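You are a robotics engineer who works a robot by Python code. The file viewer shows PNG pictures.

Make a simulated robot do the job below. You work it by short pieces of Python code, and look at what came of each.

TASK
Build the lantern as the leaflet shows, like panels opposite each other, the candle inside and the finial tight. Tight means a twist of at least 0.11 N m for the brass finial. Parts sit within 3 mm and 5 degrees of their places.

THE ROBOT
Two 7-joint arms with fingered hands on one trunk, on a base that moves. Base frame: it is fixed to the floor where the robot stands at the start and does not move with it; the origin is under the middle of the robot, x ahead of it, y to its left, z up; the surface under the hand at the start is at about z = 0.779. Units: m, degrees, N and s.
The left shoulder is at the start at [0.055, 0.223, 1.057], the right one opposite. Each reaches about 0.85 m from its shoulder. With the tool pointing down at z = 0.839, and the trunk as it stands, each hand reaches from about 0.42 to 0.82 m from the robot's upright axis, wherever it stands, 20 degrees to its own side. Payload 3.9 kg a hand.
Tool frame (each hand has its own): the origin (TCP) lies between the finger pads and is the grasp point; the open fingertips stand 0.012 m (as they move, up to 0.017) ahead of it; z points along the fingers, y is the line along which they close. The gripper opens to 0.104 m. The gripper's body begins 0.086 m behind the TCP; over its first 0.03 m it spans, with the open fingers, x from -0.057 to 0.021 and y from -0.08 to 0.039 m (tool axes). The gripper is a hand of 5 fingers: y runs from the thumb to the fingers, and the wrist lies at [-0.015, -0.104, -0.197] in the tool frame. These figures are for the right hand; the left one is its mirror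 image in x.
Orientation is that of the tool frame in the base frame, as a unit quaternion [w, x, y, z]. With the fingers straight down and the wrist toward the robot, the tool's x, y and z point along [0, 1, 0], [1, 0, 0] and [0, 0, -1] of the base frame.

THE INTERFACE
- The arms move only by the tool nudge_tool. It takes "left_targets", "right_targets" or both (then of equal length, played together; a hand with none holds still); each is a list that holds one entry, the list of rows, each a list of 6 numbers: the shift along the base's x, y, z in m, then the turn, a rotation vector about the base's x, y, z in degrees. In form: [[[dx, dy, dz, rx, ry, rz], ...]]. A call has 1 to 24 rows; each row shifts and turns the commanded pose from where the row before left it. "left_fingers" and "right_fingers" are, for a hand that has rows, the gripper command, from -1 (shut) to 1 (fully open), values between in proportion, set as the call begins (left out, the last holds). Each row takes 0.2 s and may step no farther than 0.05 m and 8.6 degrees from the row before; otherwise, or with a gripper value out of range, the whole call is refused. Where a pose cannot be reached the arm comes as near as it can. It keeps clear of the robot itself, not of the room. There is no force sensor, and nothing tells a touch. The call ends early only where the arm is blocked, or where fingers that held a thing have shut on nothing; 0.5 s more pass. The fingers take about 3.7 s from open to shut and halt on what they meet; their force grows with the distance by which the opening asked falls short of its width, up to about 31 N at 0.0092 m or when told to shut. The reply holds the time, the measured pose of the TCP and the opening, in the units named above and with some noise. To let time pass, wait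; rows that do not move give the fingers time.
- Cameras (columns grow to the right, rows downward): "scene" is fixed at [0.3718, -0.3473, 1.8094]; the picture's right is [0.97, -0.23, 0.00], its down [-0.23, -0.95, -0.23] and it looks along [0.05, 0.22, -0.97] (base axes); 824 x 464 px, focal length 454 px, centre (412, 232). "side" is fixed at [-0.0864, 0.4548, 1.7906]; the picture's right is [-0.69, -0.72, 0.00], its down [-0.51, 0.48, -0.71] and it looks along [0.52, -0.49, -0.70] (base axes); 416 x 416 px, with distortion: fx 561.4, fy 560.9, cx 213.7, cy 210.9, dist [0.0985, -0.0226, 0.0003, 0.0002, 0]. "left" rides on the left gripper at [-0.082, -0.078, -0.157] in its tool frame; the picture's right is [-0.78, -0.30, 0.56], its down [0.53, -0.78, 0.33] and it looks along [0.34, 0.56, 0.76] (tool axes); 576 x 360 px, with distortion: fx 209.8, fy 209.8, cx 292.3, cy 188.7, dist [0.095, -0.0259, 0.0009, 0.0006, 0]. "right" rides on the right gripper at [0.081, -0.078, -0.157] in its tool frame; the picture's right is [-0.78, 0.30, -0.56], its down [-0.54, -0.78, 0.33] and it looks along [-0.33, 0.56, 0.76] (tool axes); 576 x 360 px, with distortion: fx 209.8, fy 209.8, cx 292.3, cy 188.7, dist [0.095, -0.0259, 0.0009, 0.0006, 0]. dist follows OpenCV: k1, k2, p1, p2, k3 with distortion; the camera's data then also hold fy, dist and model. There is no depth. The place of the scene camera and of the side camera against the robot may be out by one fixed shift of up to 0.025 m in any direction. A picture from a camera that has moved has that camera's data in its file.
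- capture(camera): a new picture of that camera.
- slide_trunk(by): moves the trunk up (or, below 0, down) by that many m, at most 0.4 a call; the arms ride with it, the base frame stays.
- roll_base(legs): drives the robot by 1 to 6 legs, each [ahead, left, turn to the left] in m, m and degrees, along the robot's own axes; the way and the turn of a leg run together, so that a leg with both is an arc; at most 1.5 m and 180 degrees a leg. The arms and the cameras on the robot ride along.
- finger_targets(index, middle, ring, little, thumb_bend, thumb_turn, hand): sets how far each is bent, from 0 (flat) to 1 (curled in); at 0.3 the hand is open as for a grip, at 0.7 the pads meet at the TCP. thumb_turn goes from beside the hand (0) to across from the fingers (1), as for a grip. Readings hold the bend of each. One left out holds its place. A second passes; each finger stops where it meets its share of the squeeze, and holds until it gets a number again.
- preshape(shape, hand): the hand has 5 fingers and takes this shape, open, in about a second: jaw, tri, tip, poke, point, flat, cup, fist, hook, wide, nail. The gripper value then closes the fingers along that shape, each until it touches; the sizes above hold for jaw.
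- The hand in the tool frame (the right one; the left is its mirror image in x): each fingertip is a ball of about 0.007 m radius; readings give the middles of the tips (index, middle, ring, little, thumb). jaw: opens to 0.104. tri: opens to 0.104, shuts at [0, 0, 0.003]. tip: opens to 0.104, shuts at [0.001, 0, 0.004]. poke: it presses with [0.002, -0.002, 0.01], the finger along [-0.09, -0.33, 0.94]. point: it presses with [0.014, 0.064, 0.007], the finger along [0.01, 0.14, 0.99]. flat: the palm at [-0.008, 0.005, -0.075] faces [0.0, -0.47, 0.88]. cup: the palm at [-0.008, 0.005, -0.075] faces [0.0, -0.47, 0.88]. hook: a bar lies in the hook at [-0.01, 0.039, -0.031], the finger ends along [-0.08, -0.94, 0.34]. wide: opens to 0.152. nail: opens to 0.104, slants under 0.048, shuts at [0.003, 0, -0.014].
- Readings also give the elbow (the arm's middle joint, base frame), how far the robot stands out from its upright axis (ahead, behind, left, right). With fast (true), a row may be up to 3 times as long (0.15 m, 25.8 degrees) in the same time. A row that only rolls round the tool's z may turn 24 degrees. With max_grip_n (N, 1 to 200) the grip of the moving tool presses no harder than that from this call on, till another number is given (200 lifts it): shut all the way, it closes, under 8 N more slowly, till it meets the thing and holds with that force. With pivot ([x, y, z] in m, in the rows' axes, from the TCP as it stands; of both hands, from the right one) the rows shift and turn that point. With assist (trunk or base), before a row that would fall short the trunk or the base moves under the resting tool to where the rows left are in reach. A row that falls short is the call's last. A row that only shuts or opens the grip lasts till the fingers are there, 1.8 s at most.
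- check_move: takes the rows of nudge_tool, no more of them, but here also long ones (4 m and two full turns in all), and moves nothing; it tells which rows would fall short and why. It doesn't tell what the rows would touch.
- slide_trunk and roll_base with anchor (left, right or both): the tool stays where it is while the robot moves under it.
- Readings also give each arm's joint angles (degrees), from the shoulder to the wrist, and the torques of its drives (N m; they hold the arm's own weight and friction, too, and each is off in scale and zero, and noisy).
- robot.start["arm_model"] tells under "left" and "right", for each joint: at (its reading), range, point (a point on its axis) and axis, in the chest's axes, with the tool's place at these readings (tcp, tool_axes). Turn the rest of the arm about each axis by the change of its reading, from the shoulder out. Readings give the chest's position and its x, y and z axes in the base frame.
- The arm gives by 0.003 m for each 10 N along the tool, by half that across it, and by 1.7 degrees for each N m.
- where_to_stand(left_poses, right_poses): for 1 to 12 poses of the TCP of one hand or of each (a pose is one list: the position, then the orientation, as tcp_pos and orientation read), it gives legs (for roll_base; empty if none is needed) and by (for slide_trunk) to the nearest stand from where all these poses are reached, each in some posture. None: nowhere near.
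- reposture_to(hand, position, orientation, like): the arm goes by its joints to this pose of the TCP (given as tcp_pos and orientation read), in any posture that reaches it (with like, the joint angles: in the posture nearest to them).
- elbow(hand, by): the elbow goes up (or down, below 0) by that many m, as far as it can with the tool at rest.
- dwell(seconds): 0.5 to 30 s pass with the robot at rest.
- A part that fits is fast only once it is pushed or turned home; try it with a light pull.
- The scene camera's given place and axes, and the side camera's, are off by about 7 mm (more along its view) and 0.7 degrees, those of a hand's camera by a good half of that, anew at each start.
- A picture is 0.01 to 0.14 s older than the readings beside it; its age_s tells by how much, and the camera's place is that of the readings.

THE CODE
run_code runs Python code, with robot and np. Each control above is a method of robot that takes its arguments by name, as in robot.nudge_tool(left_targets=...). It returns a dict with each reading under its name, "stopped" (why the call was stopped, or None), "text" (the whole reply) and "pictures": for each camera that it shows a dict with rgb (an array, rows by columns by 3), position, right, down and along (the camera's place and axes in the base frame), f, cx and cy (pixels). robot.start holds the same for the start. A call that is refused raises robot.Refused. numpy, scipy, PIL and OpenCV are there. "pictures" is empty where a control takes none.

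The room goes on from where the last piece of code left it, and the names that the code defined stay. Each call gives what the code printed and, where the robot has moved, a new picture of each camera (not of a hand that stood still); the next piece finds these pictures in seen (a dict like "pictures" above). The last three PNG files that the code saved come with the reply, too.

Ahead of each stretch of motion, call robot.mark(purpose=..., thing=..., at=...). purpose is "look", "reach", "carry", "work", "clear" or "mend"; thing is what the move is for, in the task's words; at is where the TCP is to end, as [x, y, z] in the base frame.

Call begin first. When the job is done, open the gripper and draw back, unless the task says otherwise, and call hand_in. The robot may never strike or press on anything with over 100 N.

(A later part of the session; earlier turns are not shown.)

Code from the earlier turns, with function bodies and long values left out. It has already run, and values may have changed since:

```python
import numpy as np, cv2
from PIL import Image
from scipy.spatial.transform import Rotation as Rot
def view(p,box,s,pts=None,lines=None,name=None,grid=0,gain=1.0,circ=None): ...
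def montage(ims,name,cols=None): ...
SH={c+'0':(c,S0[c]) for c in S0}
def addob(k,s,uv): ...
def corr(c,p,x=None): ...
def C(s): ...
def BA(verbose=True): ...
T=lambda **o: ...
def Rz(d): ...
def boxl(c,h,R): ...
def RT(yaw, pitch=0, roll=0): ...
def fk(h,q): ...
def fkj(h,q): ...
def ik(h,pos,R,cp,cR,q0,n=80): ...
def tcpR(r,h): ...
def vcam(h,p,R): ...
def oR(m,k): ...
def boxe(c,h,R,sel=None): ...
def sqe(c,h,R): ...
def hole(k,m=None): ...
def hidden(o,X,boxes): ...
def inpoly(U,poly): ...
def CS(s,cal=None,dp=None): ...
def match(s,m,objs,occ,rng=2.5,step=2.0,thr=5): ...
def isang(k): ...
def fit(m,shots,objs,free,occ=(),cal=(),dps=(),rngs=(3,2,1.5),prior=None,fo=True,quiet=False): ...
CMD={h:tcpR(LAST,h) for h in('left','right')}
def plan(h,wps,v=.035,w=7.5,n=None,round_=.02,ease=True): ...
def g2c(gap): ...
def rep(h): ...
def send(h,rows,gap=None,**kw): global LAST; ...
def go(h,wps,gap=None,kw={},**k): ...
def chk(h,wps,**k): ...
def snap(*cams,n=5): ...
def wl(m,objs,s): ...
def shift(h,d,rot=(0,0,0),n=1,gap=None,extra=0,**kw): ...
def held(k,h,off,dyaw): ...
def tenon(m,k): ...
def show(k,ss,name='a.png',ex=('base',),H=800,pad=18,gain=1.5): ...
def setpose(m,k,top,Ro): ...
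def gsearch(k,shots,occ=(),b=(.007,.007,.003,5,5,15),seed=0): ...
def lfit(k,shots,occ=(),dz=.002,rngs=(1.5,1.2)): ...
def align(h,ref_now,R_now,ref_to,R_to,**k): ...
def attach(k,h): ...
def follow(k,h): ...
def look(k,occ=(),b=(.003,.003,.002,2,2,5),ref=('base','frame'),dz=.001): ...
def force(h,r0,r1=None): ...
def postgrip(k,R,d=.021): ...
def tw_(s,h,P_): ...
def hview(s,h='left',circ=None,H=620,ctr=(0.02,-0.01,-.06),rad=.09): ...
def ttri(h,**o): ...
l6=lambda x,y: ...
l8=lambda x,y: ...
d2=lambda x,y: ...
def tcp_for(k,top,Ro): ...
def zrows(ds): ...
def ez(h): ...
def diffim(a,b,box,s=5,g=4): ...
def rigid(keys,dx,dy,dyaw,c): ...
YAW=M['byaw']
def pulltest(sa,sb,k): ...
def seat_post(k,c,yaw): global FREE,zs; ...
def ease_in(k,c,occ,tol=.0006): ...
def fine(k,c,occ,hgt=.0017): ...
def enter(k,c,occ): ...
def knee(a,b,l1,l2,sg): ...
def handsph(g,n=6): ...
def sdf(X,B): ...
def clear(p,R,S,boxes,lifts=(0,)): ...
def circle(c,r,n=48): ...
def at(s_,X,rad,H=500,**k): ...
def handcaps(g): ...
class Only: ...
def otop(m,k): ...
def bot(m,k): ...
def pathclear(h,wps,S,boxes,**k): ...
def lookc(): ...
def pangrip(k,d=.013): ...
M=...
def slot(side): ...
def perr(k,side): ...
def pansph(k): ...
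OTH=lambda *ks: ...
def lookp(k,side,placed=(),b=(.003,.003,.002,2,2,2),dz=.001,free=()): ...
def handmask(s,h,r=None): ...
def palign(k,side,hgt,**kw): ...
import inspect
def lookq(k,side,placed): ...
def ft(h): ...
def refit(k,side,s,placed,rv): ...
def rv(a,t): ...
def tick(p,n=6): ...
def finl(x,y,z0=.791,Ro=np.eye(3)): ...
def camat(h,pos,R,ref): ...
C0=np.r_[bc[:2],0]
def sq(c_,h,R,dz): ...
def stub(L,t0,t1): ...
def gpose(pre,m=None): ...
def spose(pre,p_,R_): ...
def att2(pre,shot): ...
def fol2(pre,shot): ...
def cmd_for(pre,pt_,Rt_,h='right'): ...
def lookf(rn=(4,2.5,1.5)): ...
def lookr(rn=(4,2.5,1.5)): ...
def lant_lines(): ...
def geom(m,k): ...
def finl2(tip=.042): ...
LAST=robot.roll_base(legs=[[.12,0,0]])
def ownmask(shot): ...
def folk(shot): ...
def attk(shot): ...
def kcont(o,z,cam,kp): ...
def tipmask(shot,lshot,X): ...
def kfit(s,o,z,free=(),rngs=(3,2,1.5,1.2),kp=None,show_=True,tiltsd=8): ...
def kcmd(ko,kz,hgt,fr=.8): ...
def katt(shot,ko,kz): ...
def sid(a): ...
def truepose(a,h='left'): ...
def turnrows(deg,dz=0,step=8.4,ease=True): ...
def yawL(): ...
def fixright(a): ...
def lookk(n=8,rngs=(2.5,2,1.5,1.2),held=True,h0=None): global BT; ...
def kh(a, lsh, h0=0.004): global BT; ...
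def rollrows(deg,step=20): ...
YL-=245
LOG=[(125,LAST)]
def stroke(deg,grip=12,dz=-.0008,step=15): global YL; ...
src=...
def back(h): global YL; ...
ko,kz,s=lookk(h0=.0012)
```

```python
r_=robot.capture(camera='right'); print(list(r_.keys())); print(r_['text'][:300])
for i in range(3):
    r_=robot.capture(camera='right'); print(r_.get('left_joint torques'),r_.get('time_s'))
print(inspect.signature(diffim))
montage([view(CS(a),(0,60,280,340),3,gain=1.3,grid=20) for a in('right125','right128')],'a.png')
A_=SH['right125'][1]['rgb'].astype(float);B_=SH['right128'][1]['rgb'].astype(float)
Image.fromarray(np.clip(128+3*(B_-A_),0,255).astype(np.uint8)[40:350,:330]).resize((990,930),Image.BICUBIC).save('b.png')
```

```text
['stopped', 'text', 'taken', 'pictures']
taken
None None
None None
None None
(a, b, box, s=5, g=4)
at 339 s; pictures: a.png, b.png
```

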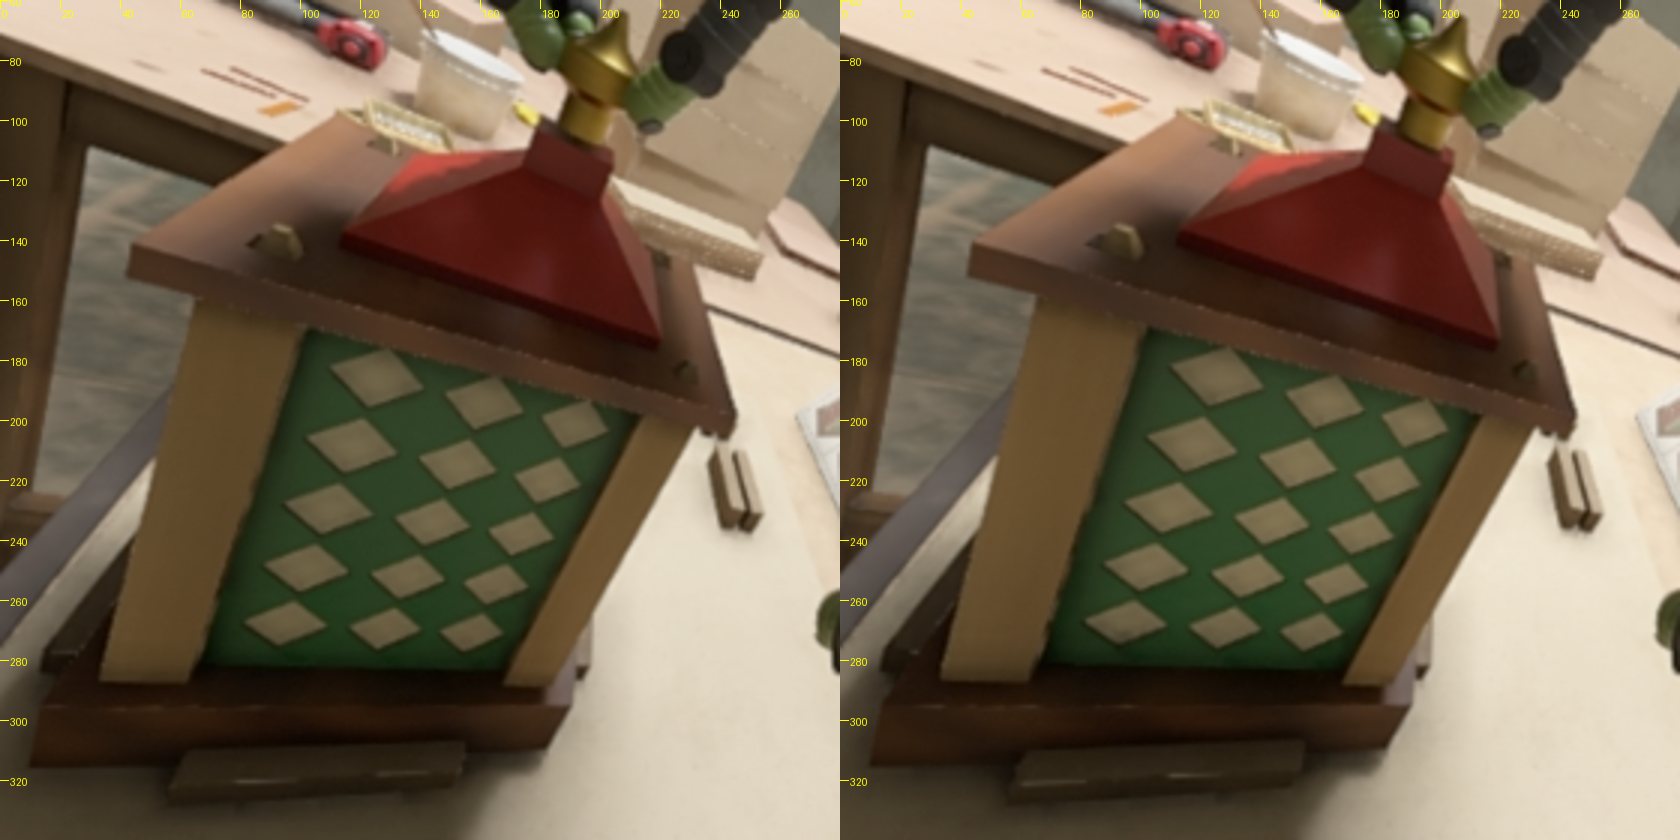

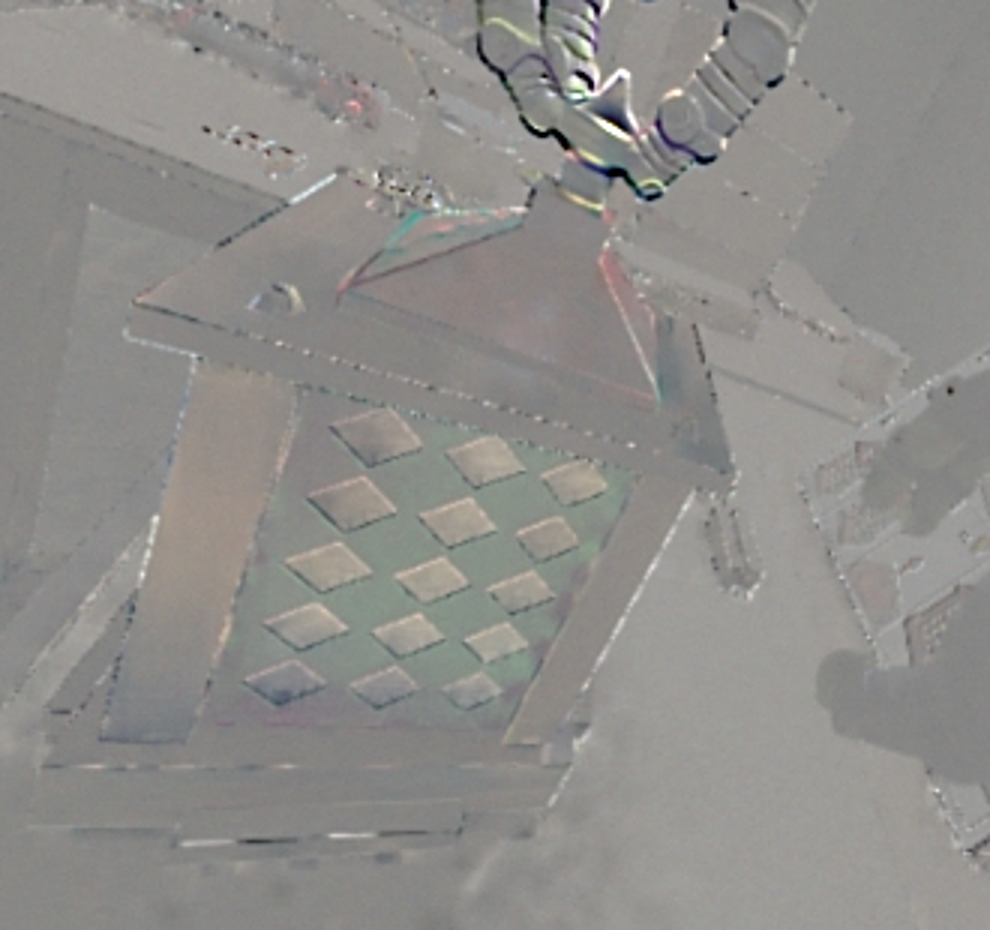

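```python
M.update(bx=C0[0],by=C0[1],byaw=YAW)
exec(src.replace(",'bx','by','byaw']","]"))
back(.0013); stroke(245,dz=-.0028)
force('left',LOG[0][1])
ko,kz,s=lookk(h0=.0007); LOG.append((sid(s[0]),LAST))
montage([view(CS(a),(170,58,220,128),12,gain=1.6,grid=10) for a in('right125','right128',s[1])],'b.png')
def dif(a,b,name='c.png'):
    A_=SH[a][1]['rgb'].astype(float);B_=SH[b][1]['rgb'].astype(float)
    Image.fromarray(np.clip(128+3*(B_-A_),0,255).astype(np.uint8)[40:350,:330]).resize((825,775),Image.BICUBIC).save(name)
dif('right128',s[1])
```

```text
left t 340.9 tcp [ 0.4704 -0.2126  1.0541] err mm [-0.3 -0.4  0.6] rot [0.27 0.68 0.93] gap 0.0346 stopped None
   q [90.4, -11.0, -91.4, 69.8, 121.8, -111.1, -122.9] tq [16.75, -0.96, 6.06, -2.27, 0.1, -0.79, -0.21]
left t 344.4 tcp [ 0.4702 -0.2124  1.055 ] err mm [-0.5 -0.2 -0.6] rot [ 0.46 -0.37  0.49] gap 0.0346 stopped None
   q [98.9, -11.2, -95.9, 104.9, 77.6, -113.0, 148.3] tq [14.68, -0.1, 5.82, -3.01, -0.81, -0.98, -0.18]
left t 346.0 tcp [ 0.4714 -0.2139  1.0553] err mm [ 0.7 -1.7 -0.3] rot [ 0.46 -0.37  0.49] gap 0.0196 stopped None
   q [98.9, -11.3, -96.0, 104.8, 77.6, -113.0, 148.3] tq [14.68, 0.34, 5.93, -2.43, -0.88, -1.25, -0.19]
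0.0196 [[-9.2, 17.0, 3.9], [9.0, 16.1, 4.2], [25.5, -8.4, -60.0], [35.9, -7.5, -66.9], [-0.6, -18.2, 2.8]]
left t 350.1 tcp [ 0.4705 -0.2132  1.0549] err mm [-0.2 -1.   2.1] rot [0.05 0.82 0.67] gap 0.0184 stopped None
   q [91.3, -10.8, -91.8, 69.9, 122.7, -110.7, -123.4] tq [15.16, -1.2, 4.72, -2.01, -0.08, -0.67, -0.14]
0.0184 [[-9.2, 14.8, 3.9], [9.0, 16.1, 4.2], [25.0, -5.0, -65.6], [37.5, -5.4, -70.5], [-0.9, -17.3, 2.8]]
   ext F [ 1.3 -1.  -0.8] T [ 0.01  0.12 -0.04]
shots ['left129', 'right129']
base [0. 0.] 0.0  frame [0.1 1.2] -0.72  roof [0.1 1. ] -2.29 lift -0.02
finial bottom rel boss [-0.27  0.02  0.69] lean xy deg [0.8 0.2] sd [0.11 0.23 0.08 0.25 0.44] [42, 55] {}
in hand [ 0.5 -0.4 24.7] [-0.1  0.3]
true tcp - cmd [-0.1  0.5  1.4] tcp above boss 25.38
at 350 s; pictures: scene, side, a.png, b.png, c.png
```

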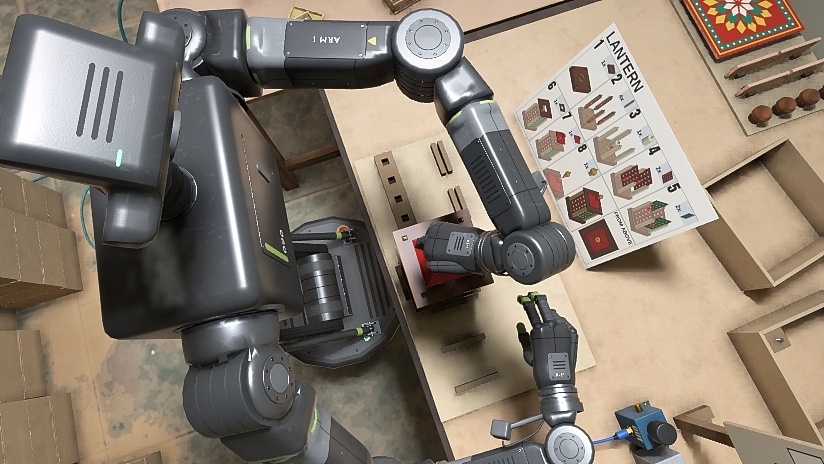

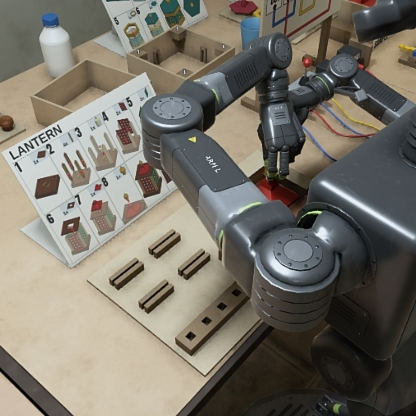

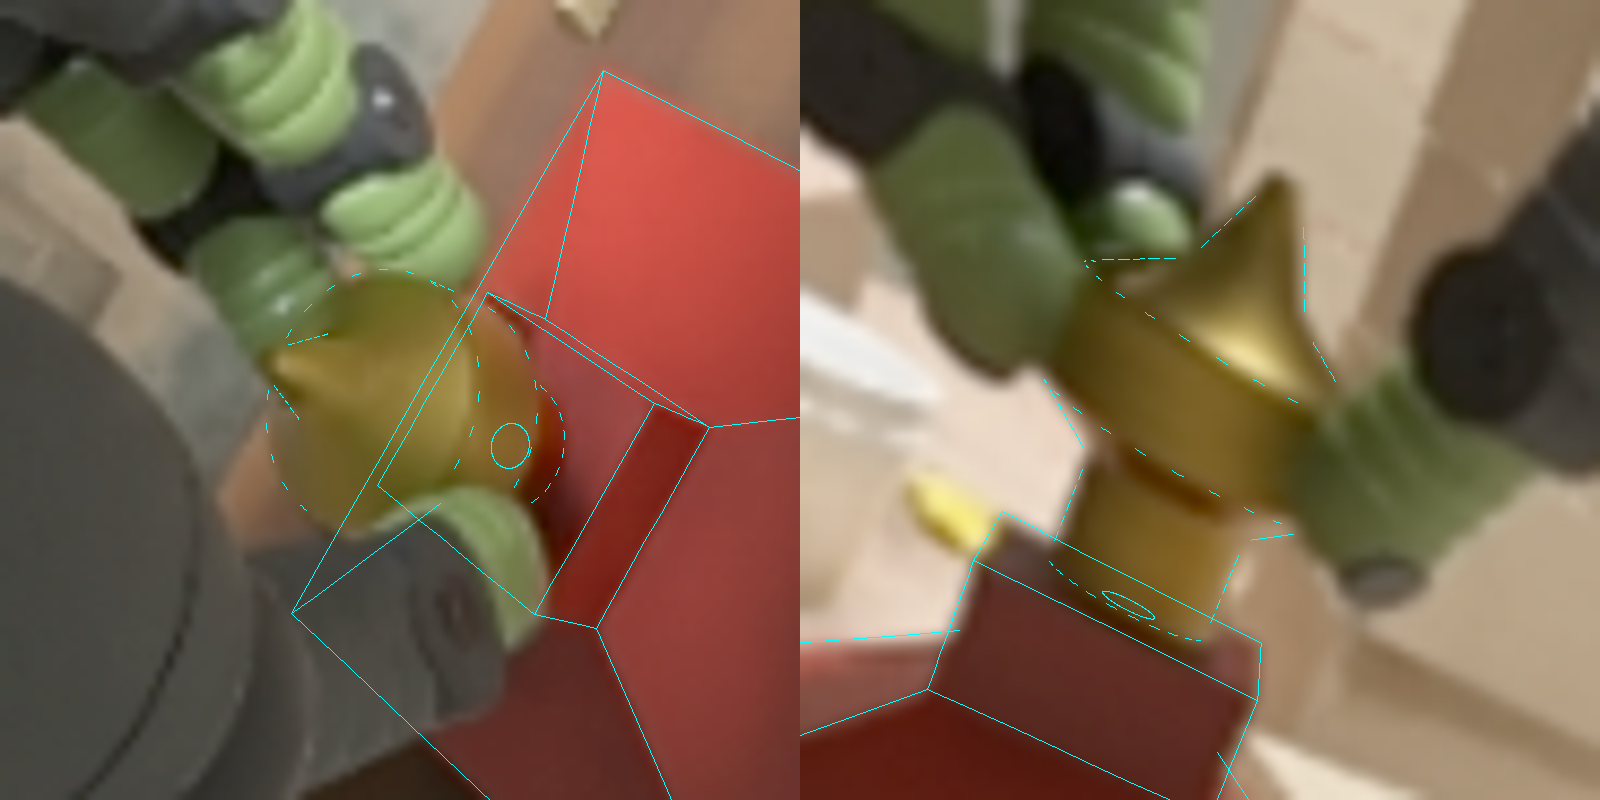

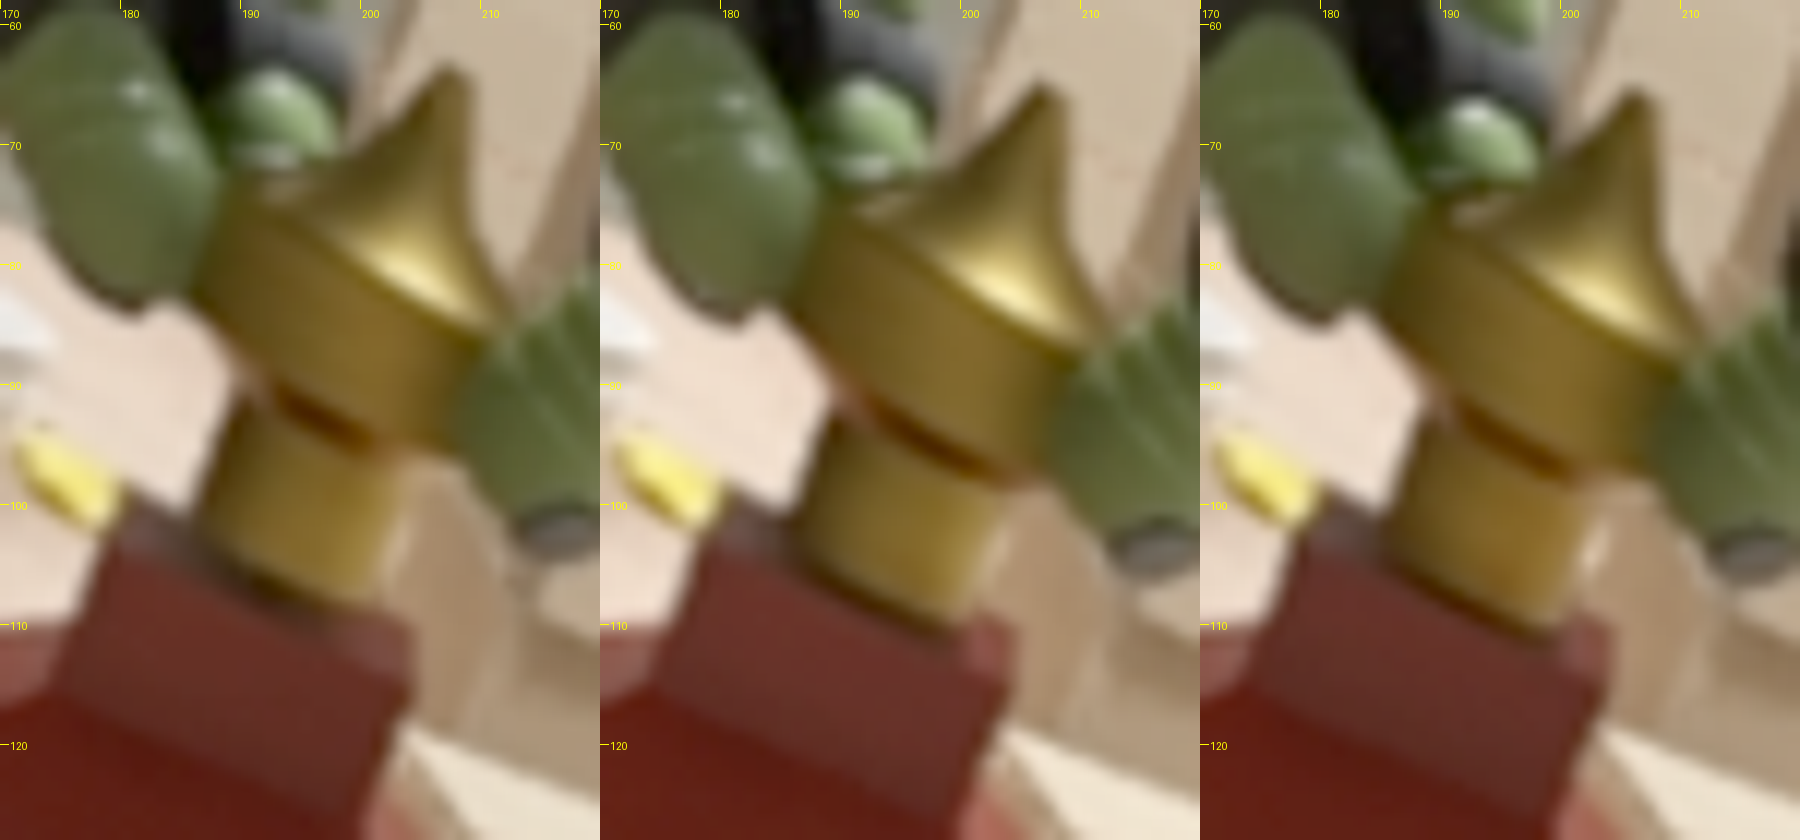

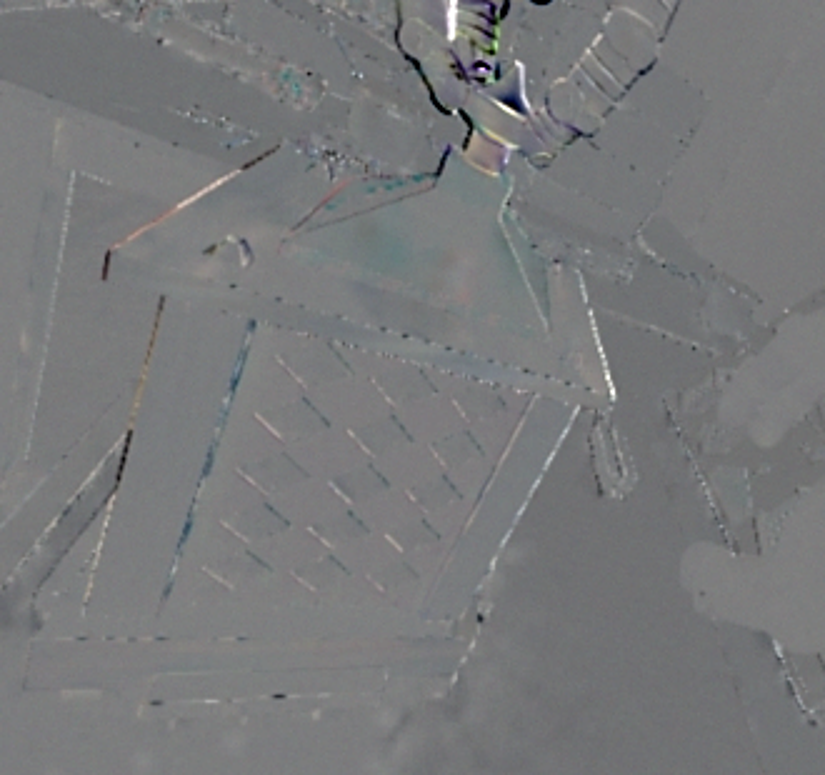

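```python
back(.0006); stroke(125,dz=-.0025)
rM=LAST
ko,kz,s=lookk(h0=.0003); LOG.append((sid(s[0]),LAST))
dif('right129',s[1])
```

```text
left t 351.7 tcp [ 0.4698 -0.2133  1.0523] err mm [-0.9 -1.1 -0.5] rot [0.05 0.82 0.67] gap 0.0349 stopped None
   q [91.2, -10.8, -91.9, 70.1, 122.6, -110.6, -123.3] tq [16.81, -1.17, 5.84, -2.1, 0.09, -0.78, -0.14]
left t 355.3 tcp [ 0.4709 -0.2135  1.0539] err mm [ 0.2 -1.3 -1. ] rot [ 0.15 -0.46  0.84] gap 0.0349 stopped None
   q [99.3, -11.3, -96.6, 104.9, 77.8, -112.2, 148.9] tq [14.13, 0.37, 5.8, -2.79, -0.79, -0.98, -0.21]
left t 356.8 tcp [ 0.4707 -0.2138  1.0536] err mm [ 0.  -1.6 -1.3] rot [ 0.3  -0.41  0.64] gap 0.0192 stopped None
   q [99.2, -11.3, -96.7, 104.9, 77.8, -112.2, 148.7] tq [14.65, 0.66, 6.05, -2.59, -0.9, -1.18, -0.2]
0.0192 [[-9.0, 16.0, 4.6], [9.1, 16.0, 3.5], [25.4, -7.1, -61.2], [35.7, -6.9, -66.8], [0.3, -18.2, 2.8]]
left t 359.3 tcp [ 0.469  -0.2131  1.0517] err mm [-1.7 -0.9 -0.7] rot [-0.69 -0.46  0.69] gap 0.02 stopped None
   q [98.9, 19.7, -100.4, 114.7, 89.8, -42.2, 6.7] tq [13.73, -0.92, 5.75, -2.59, -0.56, 0.23, -0.25]
0.02 [[-9.0, 16.0, 4.6], [9.6, 16.6, 3.0], [24.8, -4.1, -66.0], [37.2, -5.7, -70.8], [0.3, -18.2, 2.8]]
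shots ['left130', 'right130']
base [0. 0.] 0.0  frame [ 0.2 -0.2] -0.84  roof [0.3 0.1] -2.03 lift 0.15
finial bottom rel boss [-0.3  -0.02  0.34] lean xy deg [0.4 0.1] sd [0.12 0.22 0.12 0.34 0.45] [47, 18] {}
in hand [ 0.  -0.4 23.7] [0.8 0.7]
true tcp - cmd [-0.5 -1.2  0.6] tcp above boss 24.03
at 359 s; pictures: scene, left, side, a.png, c.png
```

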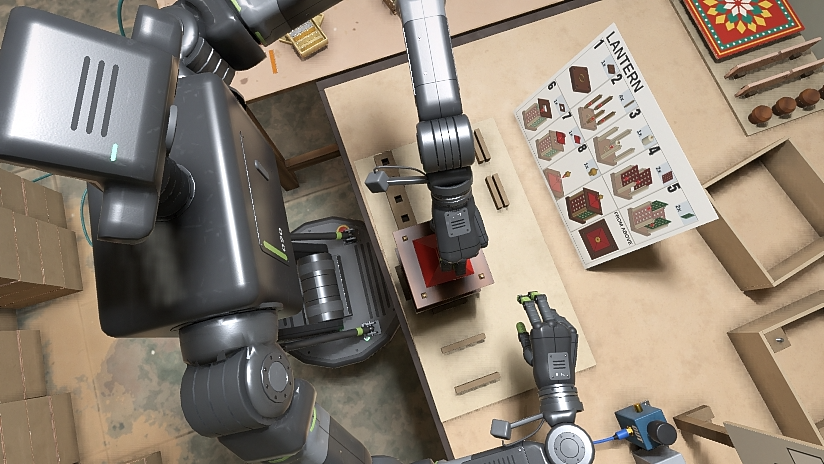

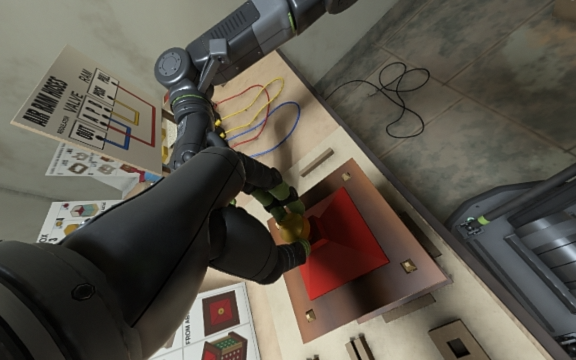

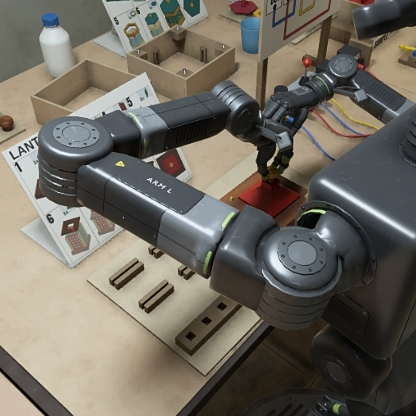

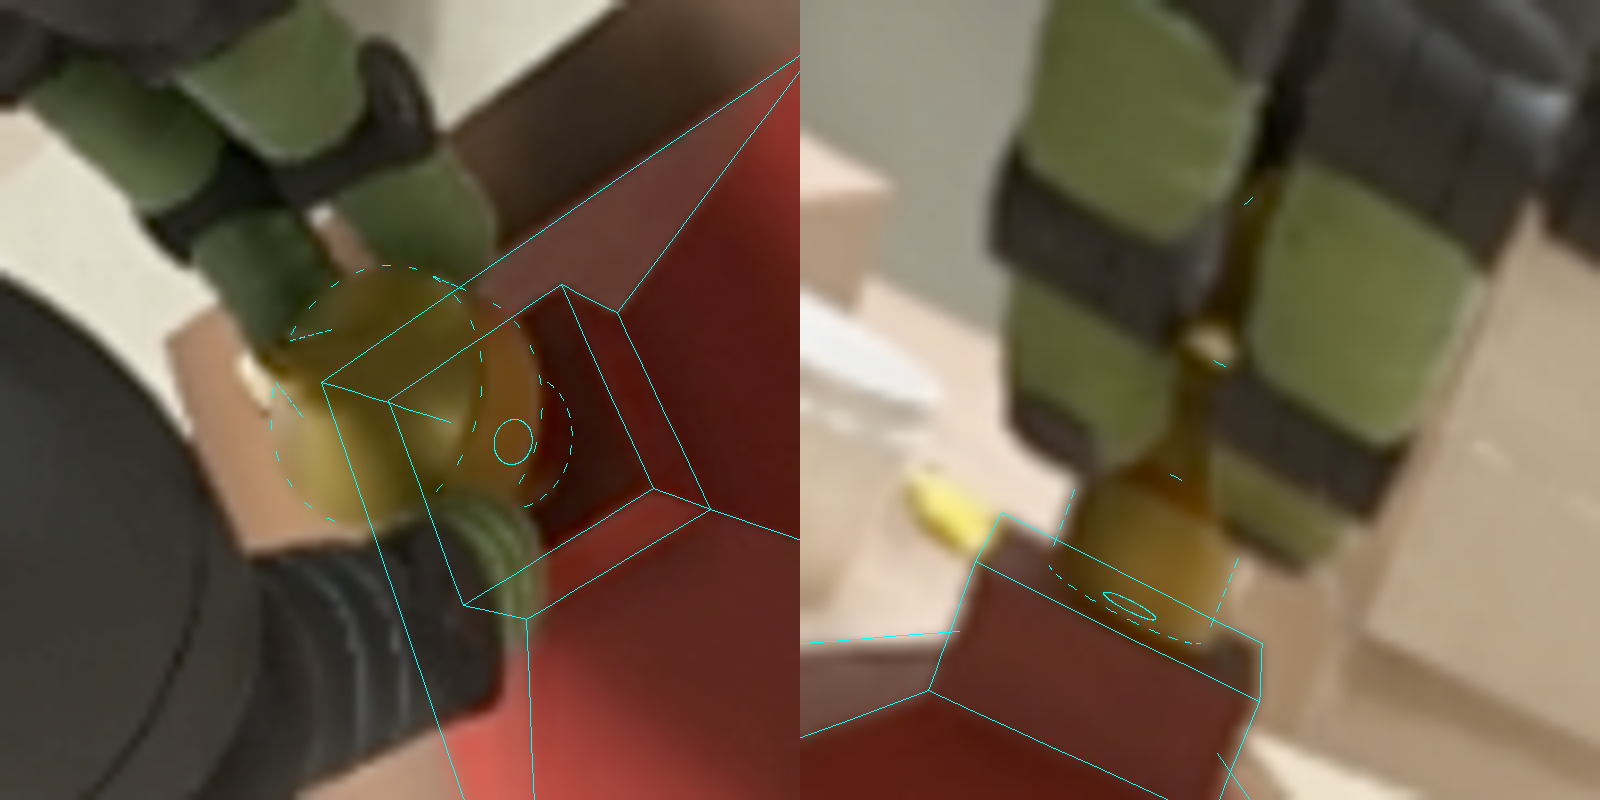

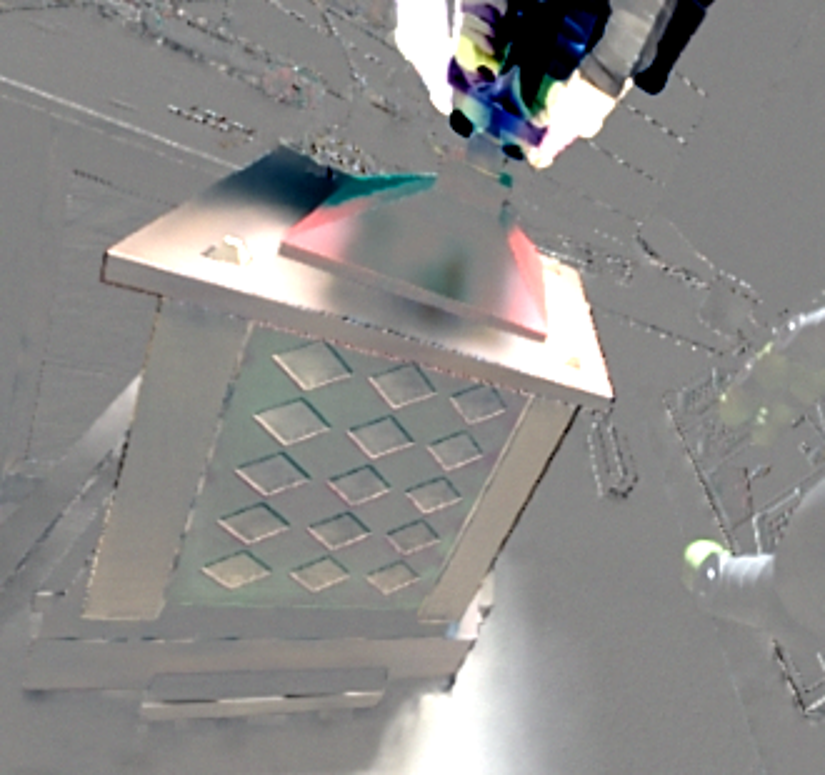

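```python
import inspect
robot.mark(purpose='work',thing='finial',at=[0.4707,-0.2122,1.0519])
stroke(120,grip=None,dz=-.0005)
rA=LAST
print(np.round(LAST['left_joint torques'],3))
for l in LOG[:4]: print(np.round(l[1]['left_joint torques'],3)); force('left',l[1])
out=lookk(h0=0)
```

```text
left t 361.7 tcp [ 0.4694 -0.2131  1.0513] err mm [-1.3 -0.9 -0.6] rot [-0.09  0.61  1.02] gap 0.0198 stopped None
   q [91.1, -10.8, -92.8, 70.0, 122.6, -109.7, -123.8] tq [15.14, -1.11, 4.0, -2.29, -0.47, -0.71, -0.29]
0.0198 [[-8.2, 17.4, 4.2], [9.0, 14.5, 2.9], [24.8, -4.1, -66.0], [37.2, -5.7, -70.8], [-3.6, -17.8, 2.7]]
[15.14 -1.11  4.   -2.29 -0.47 -0.71 -0.29]
[14.67 -1.23  4.82 -2.34 -0.24 -0.47 -0.24]
   ext F [-0.4 -1.1  1. ] T [-0.02  0.04  0.13]
[17.2  -1.31  6.47 -2.36  0.22 -0.91 -0.16]
   ext F [-0.4 -1.4  8.1] T [ 0.01 -0.04  0.11]
[16.26 -0.99  4.77 -2.26 -0.27 -0.73 -0.27]
   ext F [-0.1 -0.2  2.8] T [-0.1  -0.07  0.05]
[15.16 -1.2   4.72 -2.01 -0.08 -0.67 -0.14]
   ext F [-1.6 -0.2  1.8] T [-0.03 -0.08  0.17]
shots ['left131', 'right131']
base [0. 0.] 0.0  frame [0.2 2.7] -1.58  roof [0.4 2.6] -3.19 lift 0.16
finial bottom rel boss [-0.1   0.31  0.29] lean xy deg [0.5 0.1] sd [0.12 0.2  0.09 0.26 0.39] [40, 54] {}
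in hand [-1.2 -0.1 23.1] [0.2 0.2]
true tcp - cmd [-0.4  0.9  0.5] tcp above boss 23.42
at 362 s; pictures: scene, left, side, a.png
```

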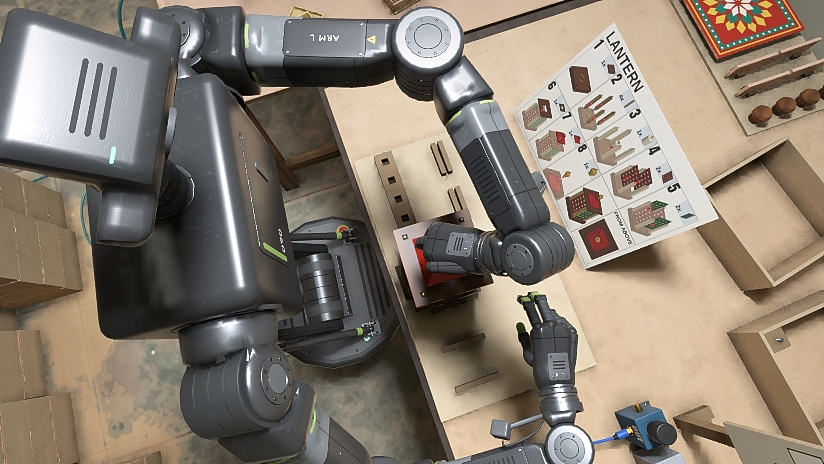

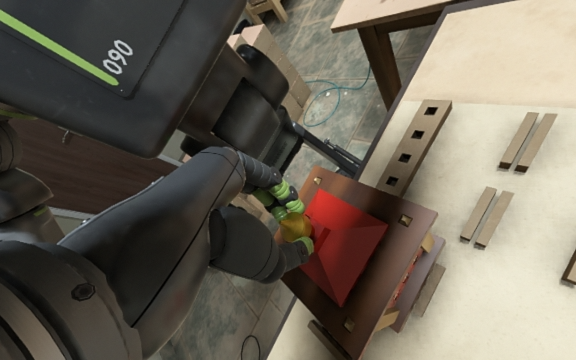

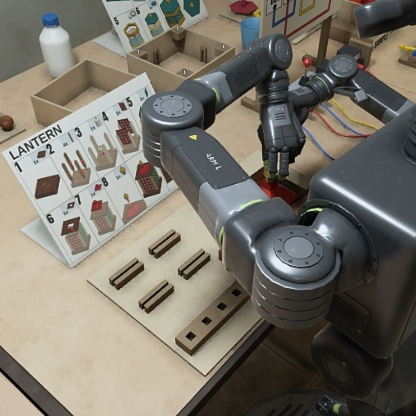

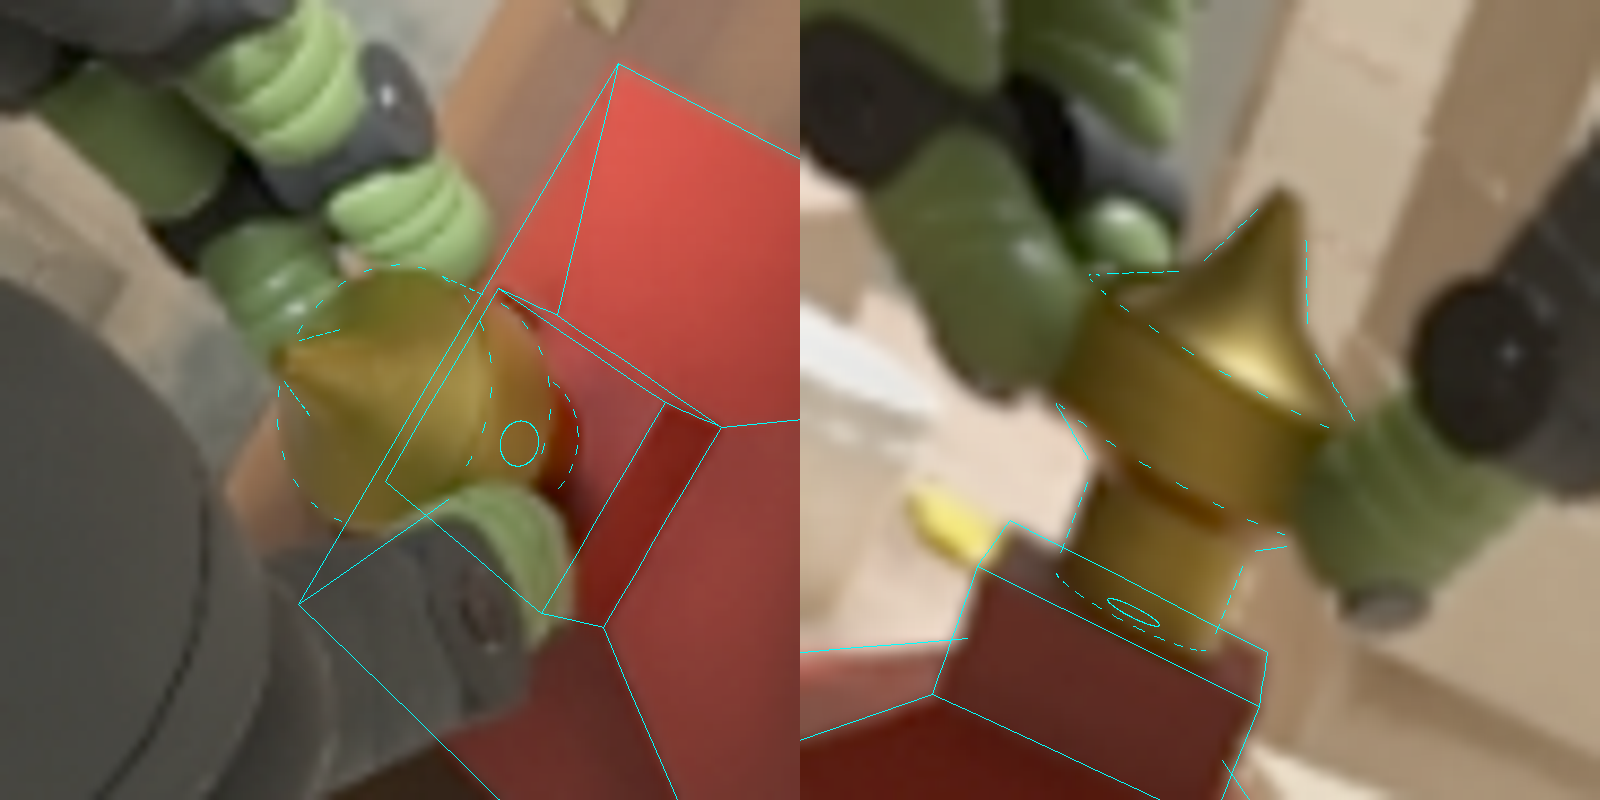

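```python
Rc=CMD['left'][1]
for i,l in enumerate(LOG+[('now',rA)]):
    r=l[1]; p,R=tcpR(r,'left')
    print(i,l[0] if not hasattr(l[0],'keys') else '', (p*1000).round(1), np.degrees(Rot.from_matrix(R@Rc.T).as_rotvec()).round(2), r['left_finger_gap'], (np.array(r['left_fingertips'])[[0,1,4]]*1000).round(1).tolist(), np.round(r['left_joint angles'],1))
print(rA['text'])
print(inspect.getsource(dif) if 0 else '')
dif('right130','right131')
```

```text
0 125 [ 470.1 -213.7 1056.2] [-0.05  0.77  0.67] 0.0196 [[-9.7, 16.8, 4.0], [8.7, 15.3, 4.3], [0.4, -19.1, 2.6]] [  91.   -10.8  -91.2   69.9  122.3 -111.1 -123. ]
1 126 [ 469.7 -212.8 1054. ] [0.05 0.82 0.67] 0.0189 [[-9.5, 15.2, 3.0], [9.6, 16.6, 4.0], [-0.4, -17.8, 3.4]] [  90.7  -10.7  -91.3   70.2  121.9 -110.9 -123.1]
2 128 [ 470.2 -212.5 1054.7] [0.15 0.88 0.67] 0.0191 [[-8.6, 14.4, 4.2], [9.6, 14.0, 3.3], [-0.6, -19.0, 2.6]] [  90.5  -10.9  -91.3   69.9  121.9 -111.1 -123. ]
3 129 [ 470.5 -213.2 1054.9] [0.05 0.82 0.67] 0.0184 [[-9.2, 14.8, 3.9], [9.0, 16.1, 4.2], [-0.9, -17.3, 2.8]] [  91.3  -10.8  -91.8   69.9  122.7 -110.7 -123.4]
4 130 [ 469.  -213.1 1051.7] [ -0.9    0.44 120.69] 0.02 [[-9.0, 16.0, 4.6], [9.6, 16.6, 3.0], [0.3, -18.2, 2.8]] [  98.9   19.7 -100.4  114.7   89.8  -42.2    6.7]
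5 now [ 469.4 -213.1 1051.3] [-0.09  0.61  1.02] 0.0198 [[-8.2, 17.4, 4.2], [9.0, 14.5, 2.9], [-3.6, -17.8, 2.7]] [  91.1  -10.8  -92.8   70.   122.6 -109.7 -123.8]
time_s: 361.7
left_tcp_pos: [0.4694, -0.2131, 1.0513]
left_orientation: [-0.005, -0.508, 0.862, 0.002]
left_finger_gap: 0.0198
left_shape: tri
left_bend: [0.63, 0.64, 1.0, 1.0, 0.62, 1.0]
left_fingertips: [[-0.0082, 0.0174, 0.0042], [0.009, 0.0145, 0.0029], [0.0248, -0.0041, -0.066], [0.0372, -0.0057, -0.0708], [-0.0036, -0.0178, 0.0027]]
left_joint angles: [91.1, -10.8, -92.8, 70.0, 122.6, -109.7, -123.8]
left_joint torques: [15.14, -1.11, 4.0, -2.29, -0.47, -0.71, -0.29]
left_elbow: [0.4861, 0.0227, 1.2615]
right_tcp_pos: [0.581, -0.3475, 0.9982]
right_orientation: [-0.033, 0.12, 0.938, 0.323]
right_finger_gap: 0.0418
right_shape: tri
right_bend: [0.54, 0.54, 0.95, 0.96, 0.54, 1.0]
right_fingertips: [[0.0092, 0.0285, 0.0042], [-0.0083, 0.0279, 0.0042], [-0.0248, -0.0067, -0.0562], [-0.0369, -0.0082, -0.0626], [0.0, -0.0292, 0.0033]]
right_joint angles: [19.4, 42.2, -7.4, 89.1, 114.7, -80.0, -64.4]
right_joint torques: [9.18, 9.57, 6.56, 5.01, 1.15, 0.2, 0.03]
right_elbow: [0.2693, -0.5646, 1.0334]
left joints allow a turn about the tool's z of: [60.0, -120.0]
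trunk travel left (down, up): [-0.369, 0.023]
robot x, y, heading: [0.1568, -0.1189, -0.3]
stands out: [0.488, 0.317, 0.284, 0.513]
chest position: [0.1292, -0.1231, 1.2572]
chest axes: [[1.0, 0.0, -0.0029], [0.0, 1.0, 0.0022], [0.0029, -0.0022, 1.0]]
at 362 s; pictures: c.png
```

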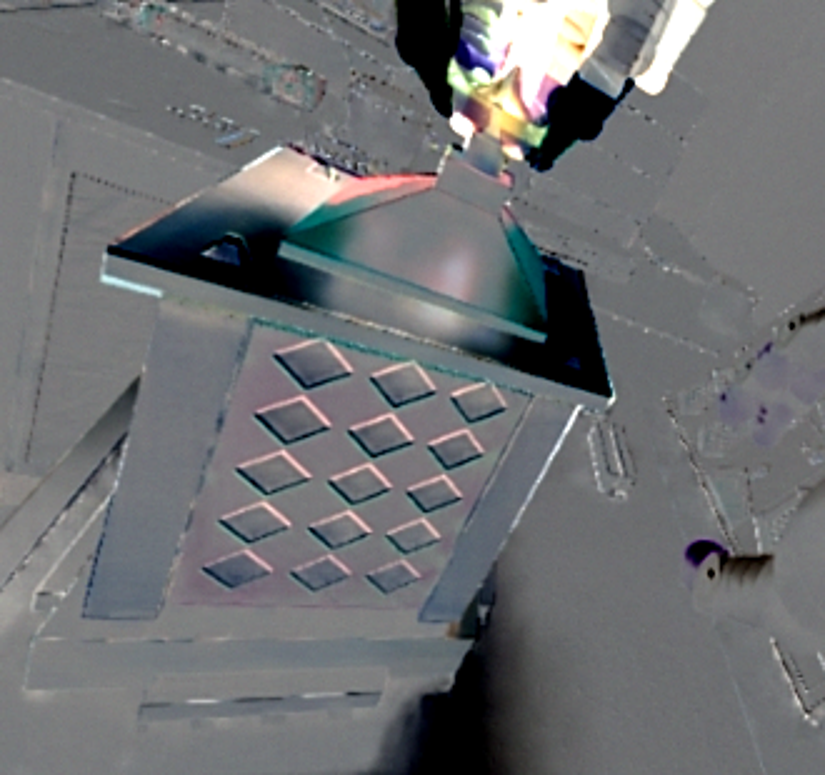

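```python
RS=[rA]
for i in range(5):
    RS.append(robot.dwell(seconds=0.5))
for r in RS:
    p,R=tcpR(r,'left')
    print((p*1000).round(1), np.degrees(Rot.from_matrix(R@Rc.T).as_rotvec()).round(2), r['left_joint torques'], (np.array(r['left_fingertips'])[[0,1,4]]*1000).round(1).tolist())
def avg(rs,h='left'):
    return {h+'_joint angles':np.mean([r[h+'_joint angles'] for r in rs],0),h+'_joint torques':np.mean([r[h+'_joint torques'] for r in rs],0)}
B0=avg([l[1] for l in LOG[:4]])
force('left',B0,avg(RS))
J=fkj('left',rA['left_joint angles'])[3]; print(J.round(2))
print(robot.check_move(left_targets=[[[0,0,0,0,0,-10.]]*4])['text'])
```

```text
[ 469.4 -213.1 1051.3] [-0.09  0.61  1.02] [15.14, -1.11, 4.0, -2.29, -0.47, -0.71, -0.29] [[-8.2, 17.4, 4.2], [9.0, 14.5, 2.9], [-3.6, -17.8, 2.7]]
[ 469.5 -213.2 1051.3] [-0.19  0.55  1.02] [15.36, -0.96, 4.08, -2.06, -0.41, -0.63, -0.3] [[-9.8, 15.5, 4.6], [9.0, 14.5, 2.9], [-3.6, -17.8, 2.7]]
[ 471.1 -214.1 1052.9] [-0.19  0.55  1.02] [14.81, -0.98, 4.1, -1.91, -0.35, -0.61, -0.33] [[-8.7, 16.1, 3.9], [9.3, 16.1, 3.2], [-1.8, -18.4, 1.9]]
[ 471.2 -214.  1053. ] [-0.09  0.61  1.02] [14.75, -1.16, 4.44, -2.01, -0.39, -0.6, -0.36] [[-8.7, 16.1, 3.9], [9.3, 16.1, 3.2], [-1.8, -18.4, 1.9]]
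[ 471.2 -213.9 1052.9] [-0.09  0.61  1.02] [14.6, -1.04, 4.57, -2.09, -0.34, -0.62, -0.36] [[-8.7, 16.1, 3.9], [9.3, 16.1, 3.2], [-0.1, -17.5, 2.6]]
[ 471.1 -213.9 1052.9] [-0.09  0.61  1.02] [15.21, -1.03, 4.29, -1.93, -0.37, -0.58, -0.36] [[-8.7, 16.1, 3.9], [9.3, 16.1, 3.2], [1.3, -19.1, 3.0]]
   ext F [ 0.  -1.   3.3] T [0.12 0.04 0.1 ]
[[ 0.2   0.31 -0.04 -0.24 -0.2  -0.    0.01]
 [ 0.    0.3  -0.21  0.02 -0.04 -0.21  0.04]
 [ 0.3   0.01  0.25 -0.01  0.07 -0.07  0.01]
 [-0.   -0.02 -0.98  0.03 -0.16 -0.85  0.53]
 [-1.    0.    0.19  0.05  0.99 -0.16 -0.29]
 [ 0.    1.   -0.02 -1.    0.04  0.51  0.8 ]]
every row is in reach
left fingertips at the last pose, as now bent (base frame): [[0.473, -0.194, 1.047], [0.456, -0.2, 1.048], [0.448, -0.225, 1.117], [0.438, -0.231, 1.122], [0.475, -0.229, 1.048]]
at 364 s; pictures: scene, side
```

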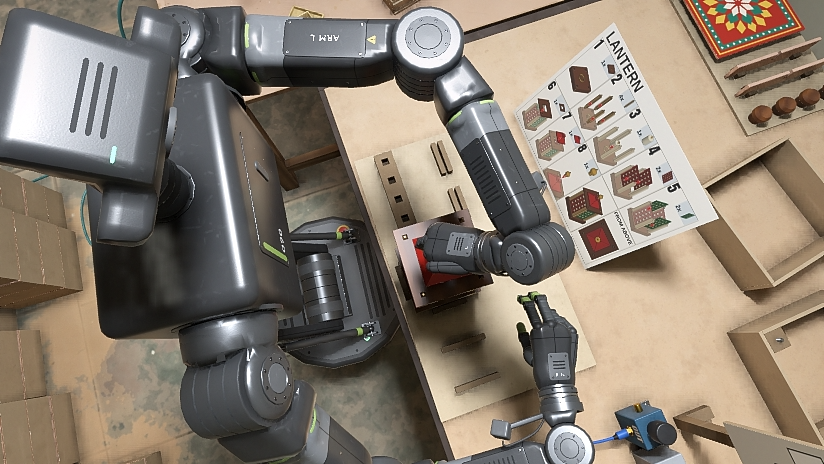

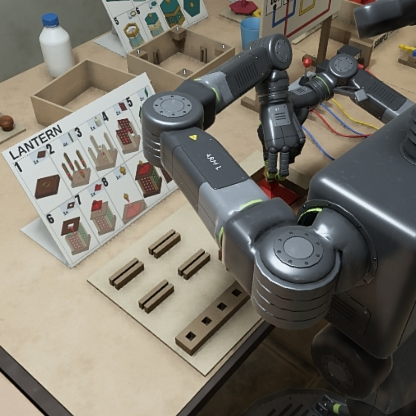

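```python
robot.mark(purpose='work',thing='finial',at=[0.4706,-0.2140,1.0515])
send('left',[[-.00005,-.0009,-.0002,0,0,-2.],[-.00005,-.0009,-.0002,0,0,-3.],[0,0,0,0,0,-3.],[0,0,0,0,0,-2.]],max_grip_n=18); YL-=10; ft('left')
rB=LAST
force('left',B0,rB)
out=lookk(h0=0)
dif('right131','right132')
```

```text
left t 365.5 tcp [ 0.47   -0.2138  1.052 ] err mm [-0.6  0.2  0.5] rot [0.07 0.66 0.93] gap 0.0186 stopped None
   q [91.3, -13.2, -93.0, 69.2, 119.7, -113.6, -131.7] tq [15.4, -0.63, 5.26, -2.12, -0.27, -0.74, -0.42]
0.0186 [[-8.7, 16.1, 3.9], [7.9, 14.9, 2.9], [24.8, -4.1, -66.0], [37.2, -5.7, -70.8], [0.3, -16.8, 3.1]]
   ext F [-0.7 -1.2  0.6] T [ 0.28 -0.02  0.15]
Traceback (most recent call last):
  File "code167", line 5, in <module>
    out=lookk(h0=0)
  File "code17", line 51, in snap
    for c in cams: SH[c+str(i)]=(c,avg(c,n)); out.append(c+str(i))
                                   ~~~^^^^^
  File "code166", line 8, in avg
    return {h+'_joint angles':np.mean([r[h+'_joint angles'] for r in rs],0),h+'_joint torques':np.mean([r[h+'_joint torques'] for r in rs],0)}
            ~^~~~~~~~~~~~~~~~
TypeError: unsupported operand type(s) for +: 'int' and 'str'
at 366 s; pictures: scene, left, side
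```

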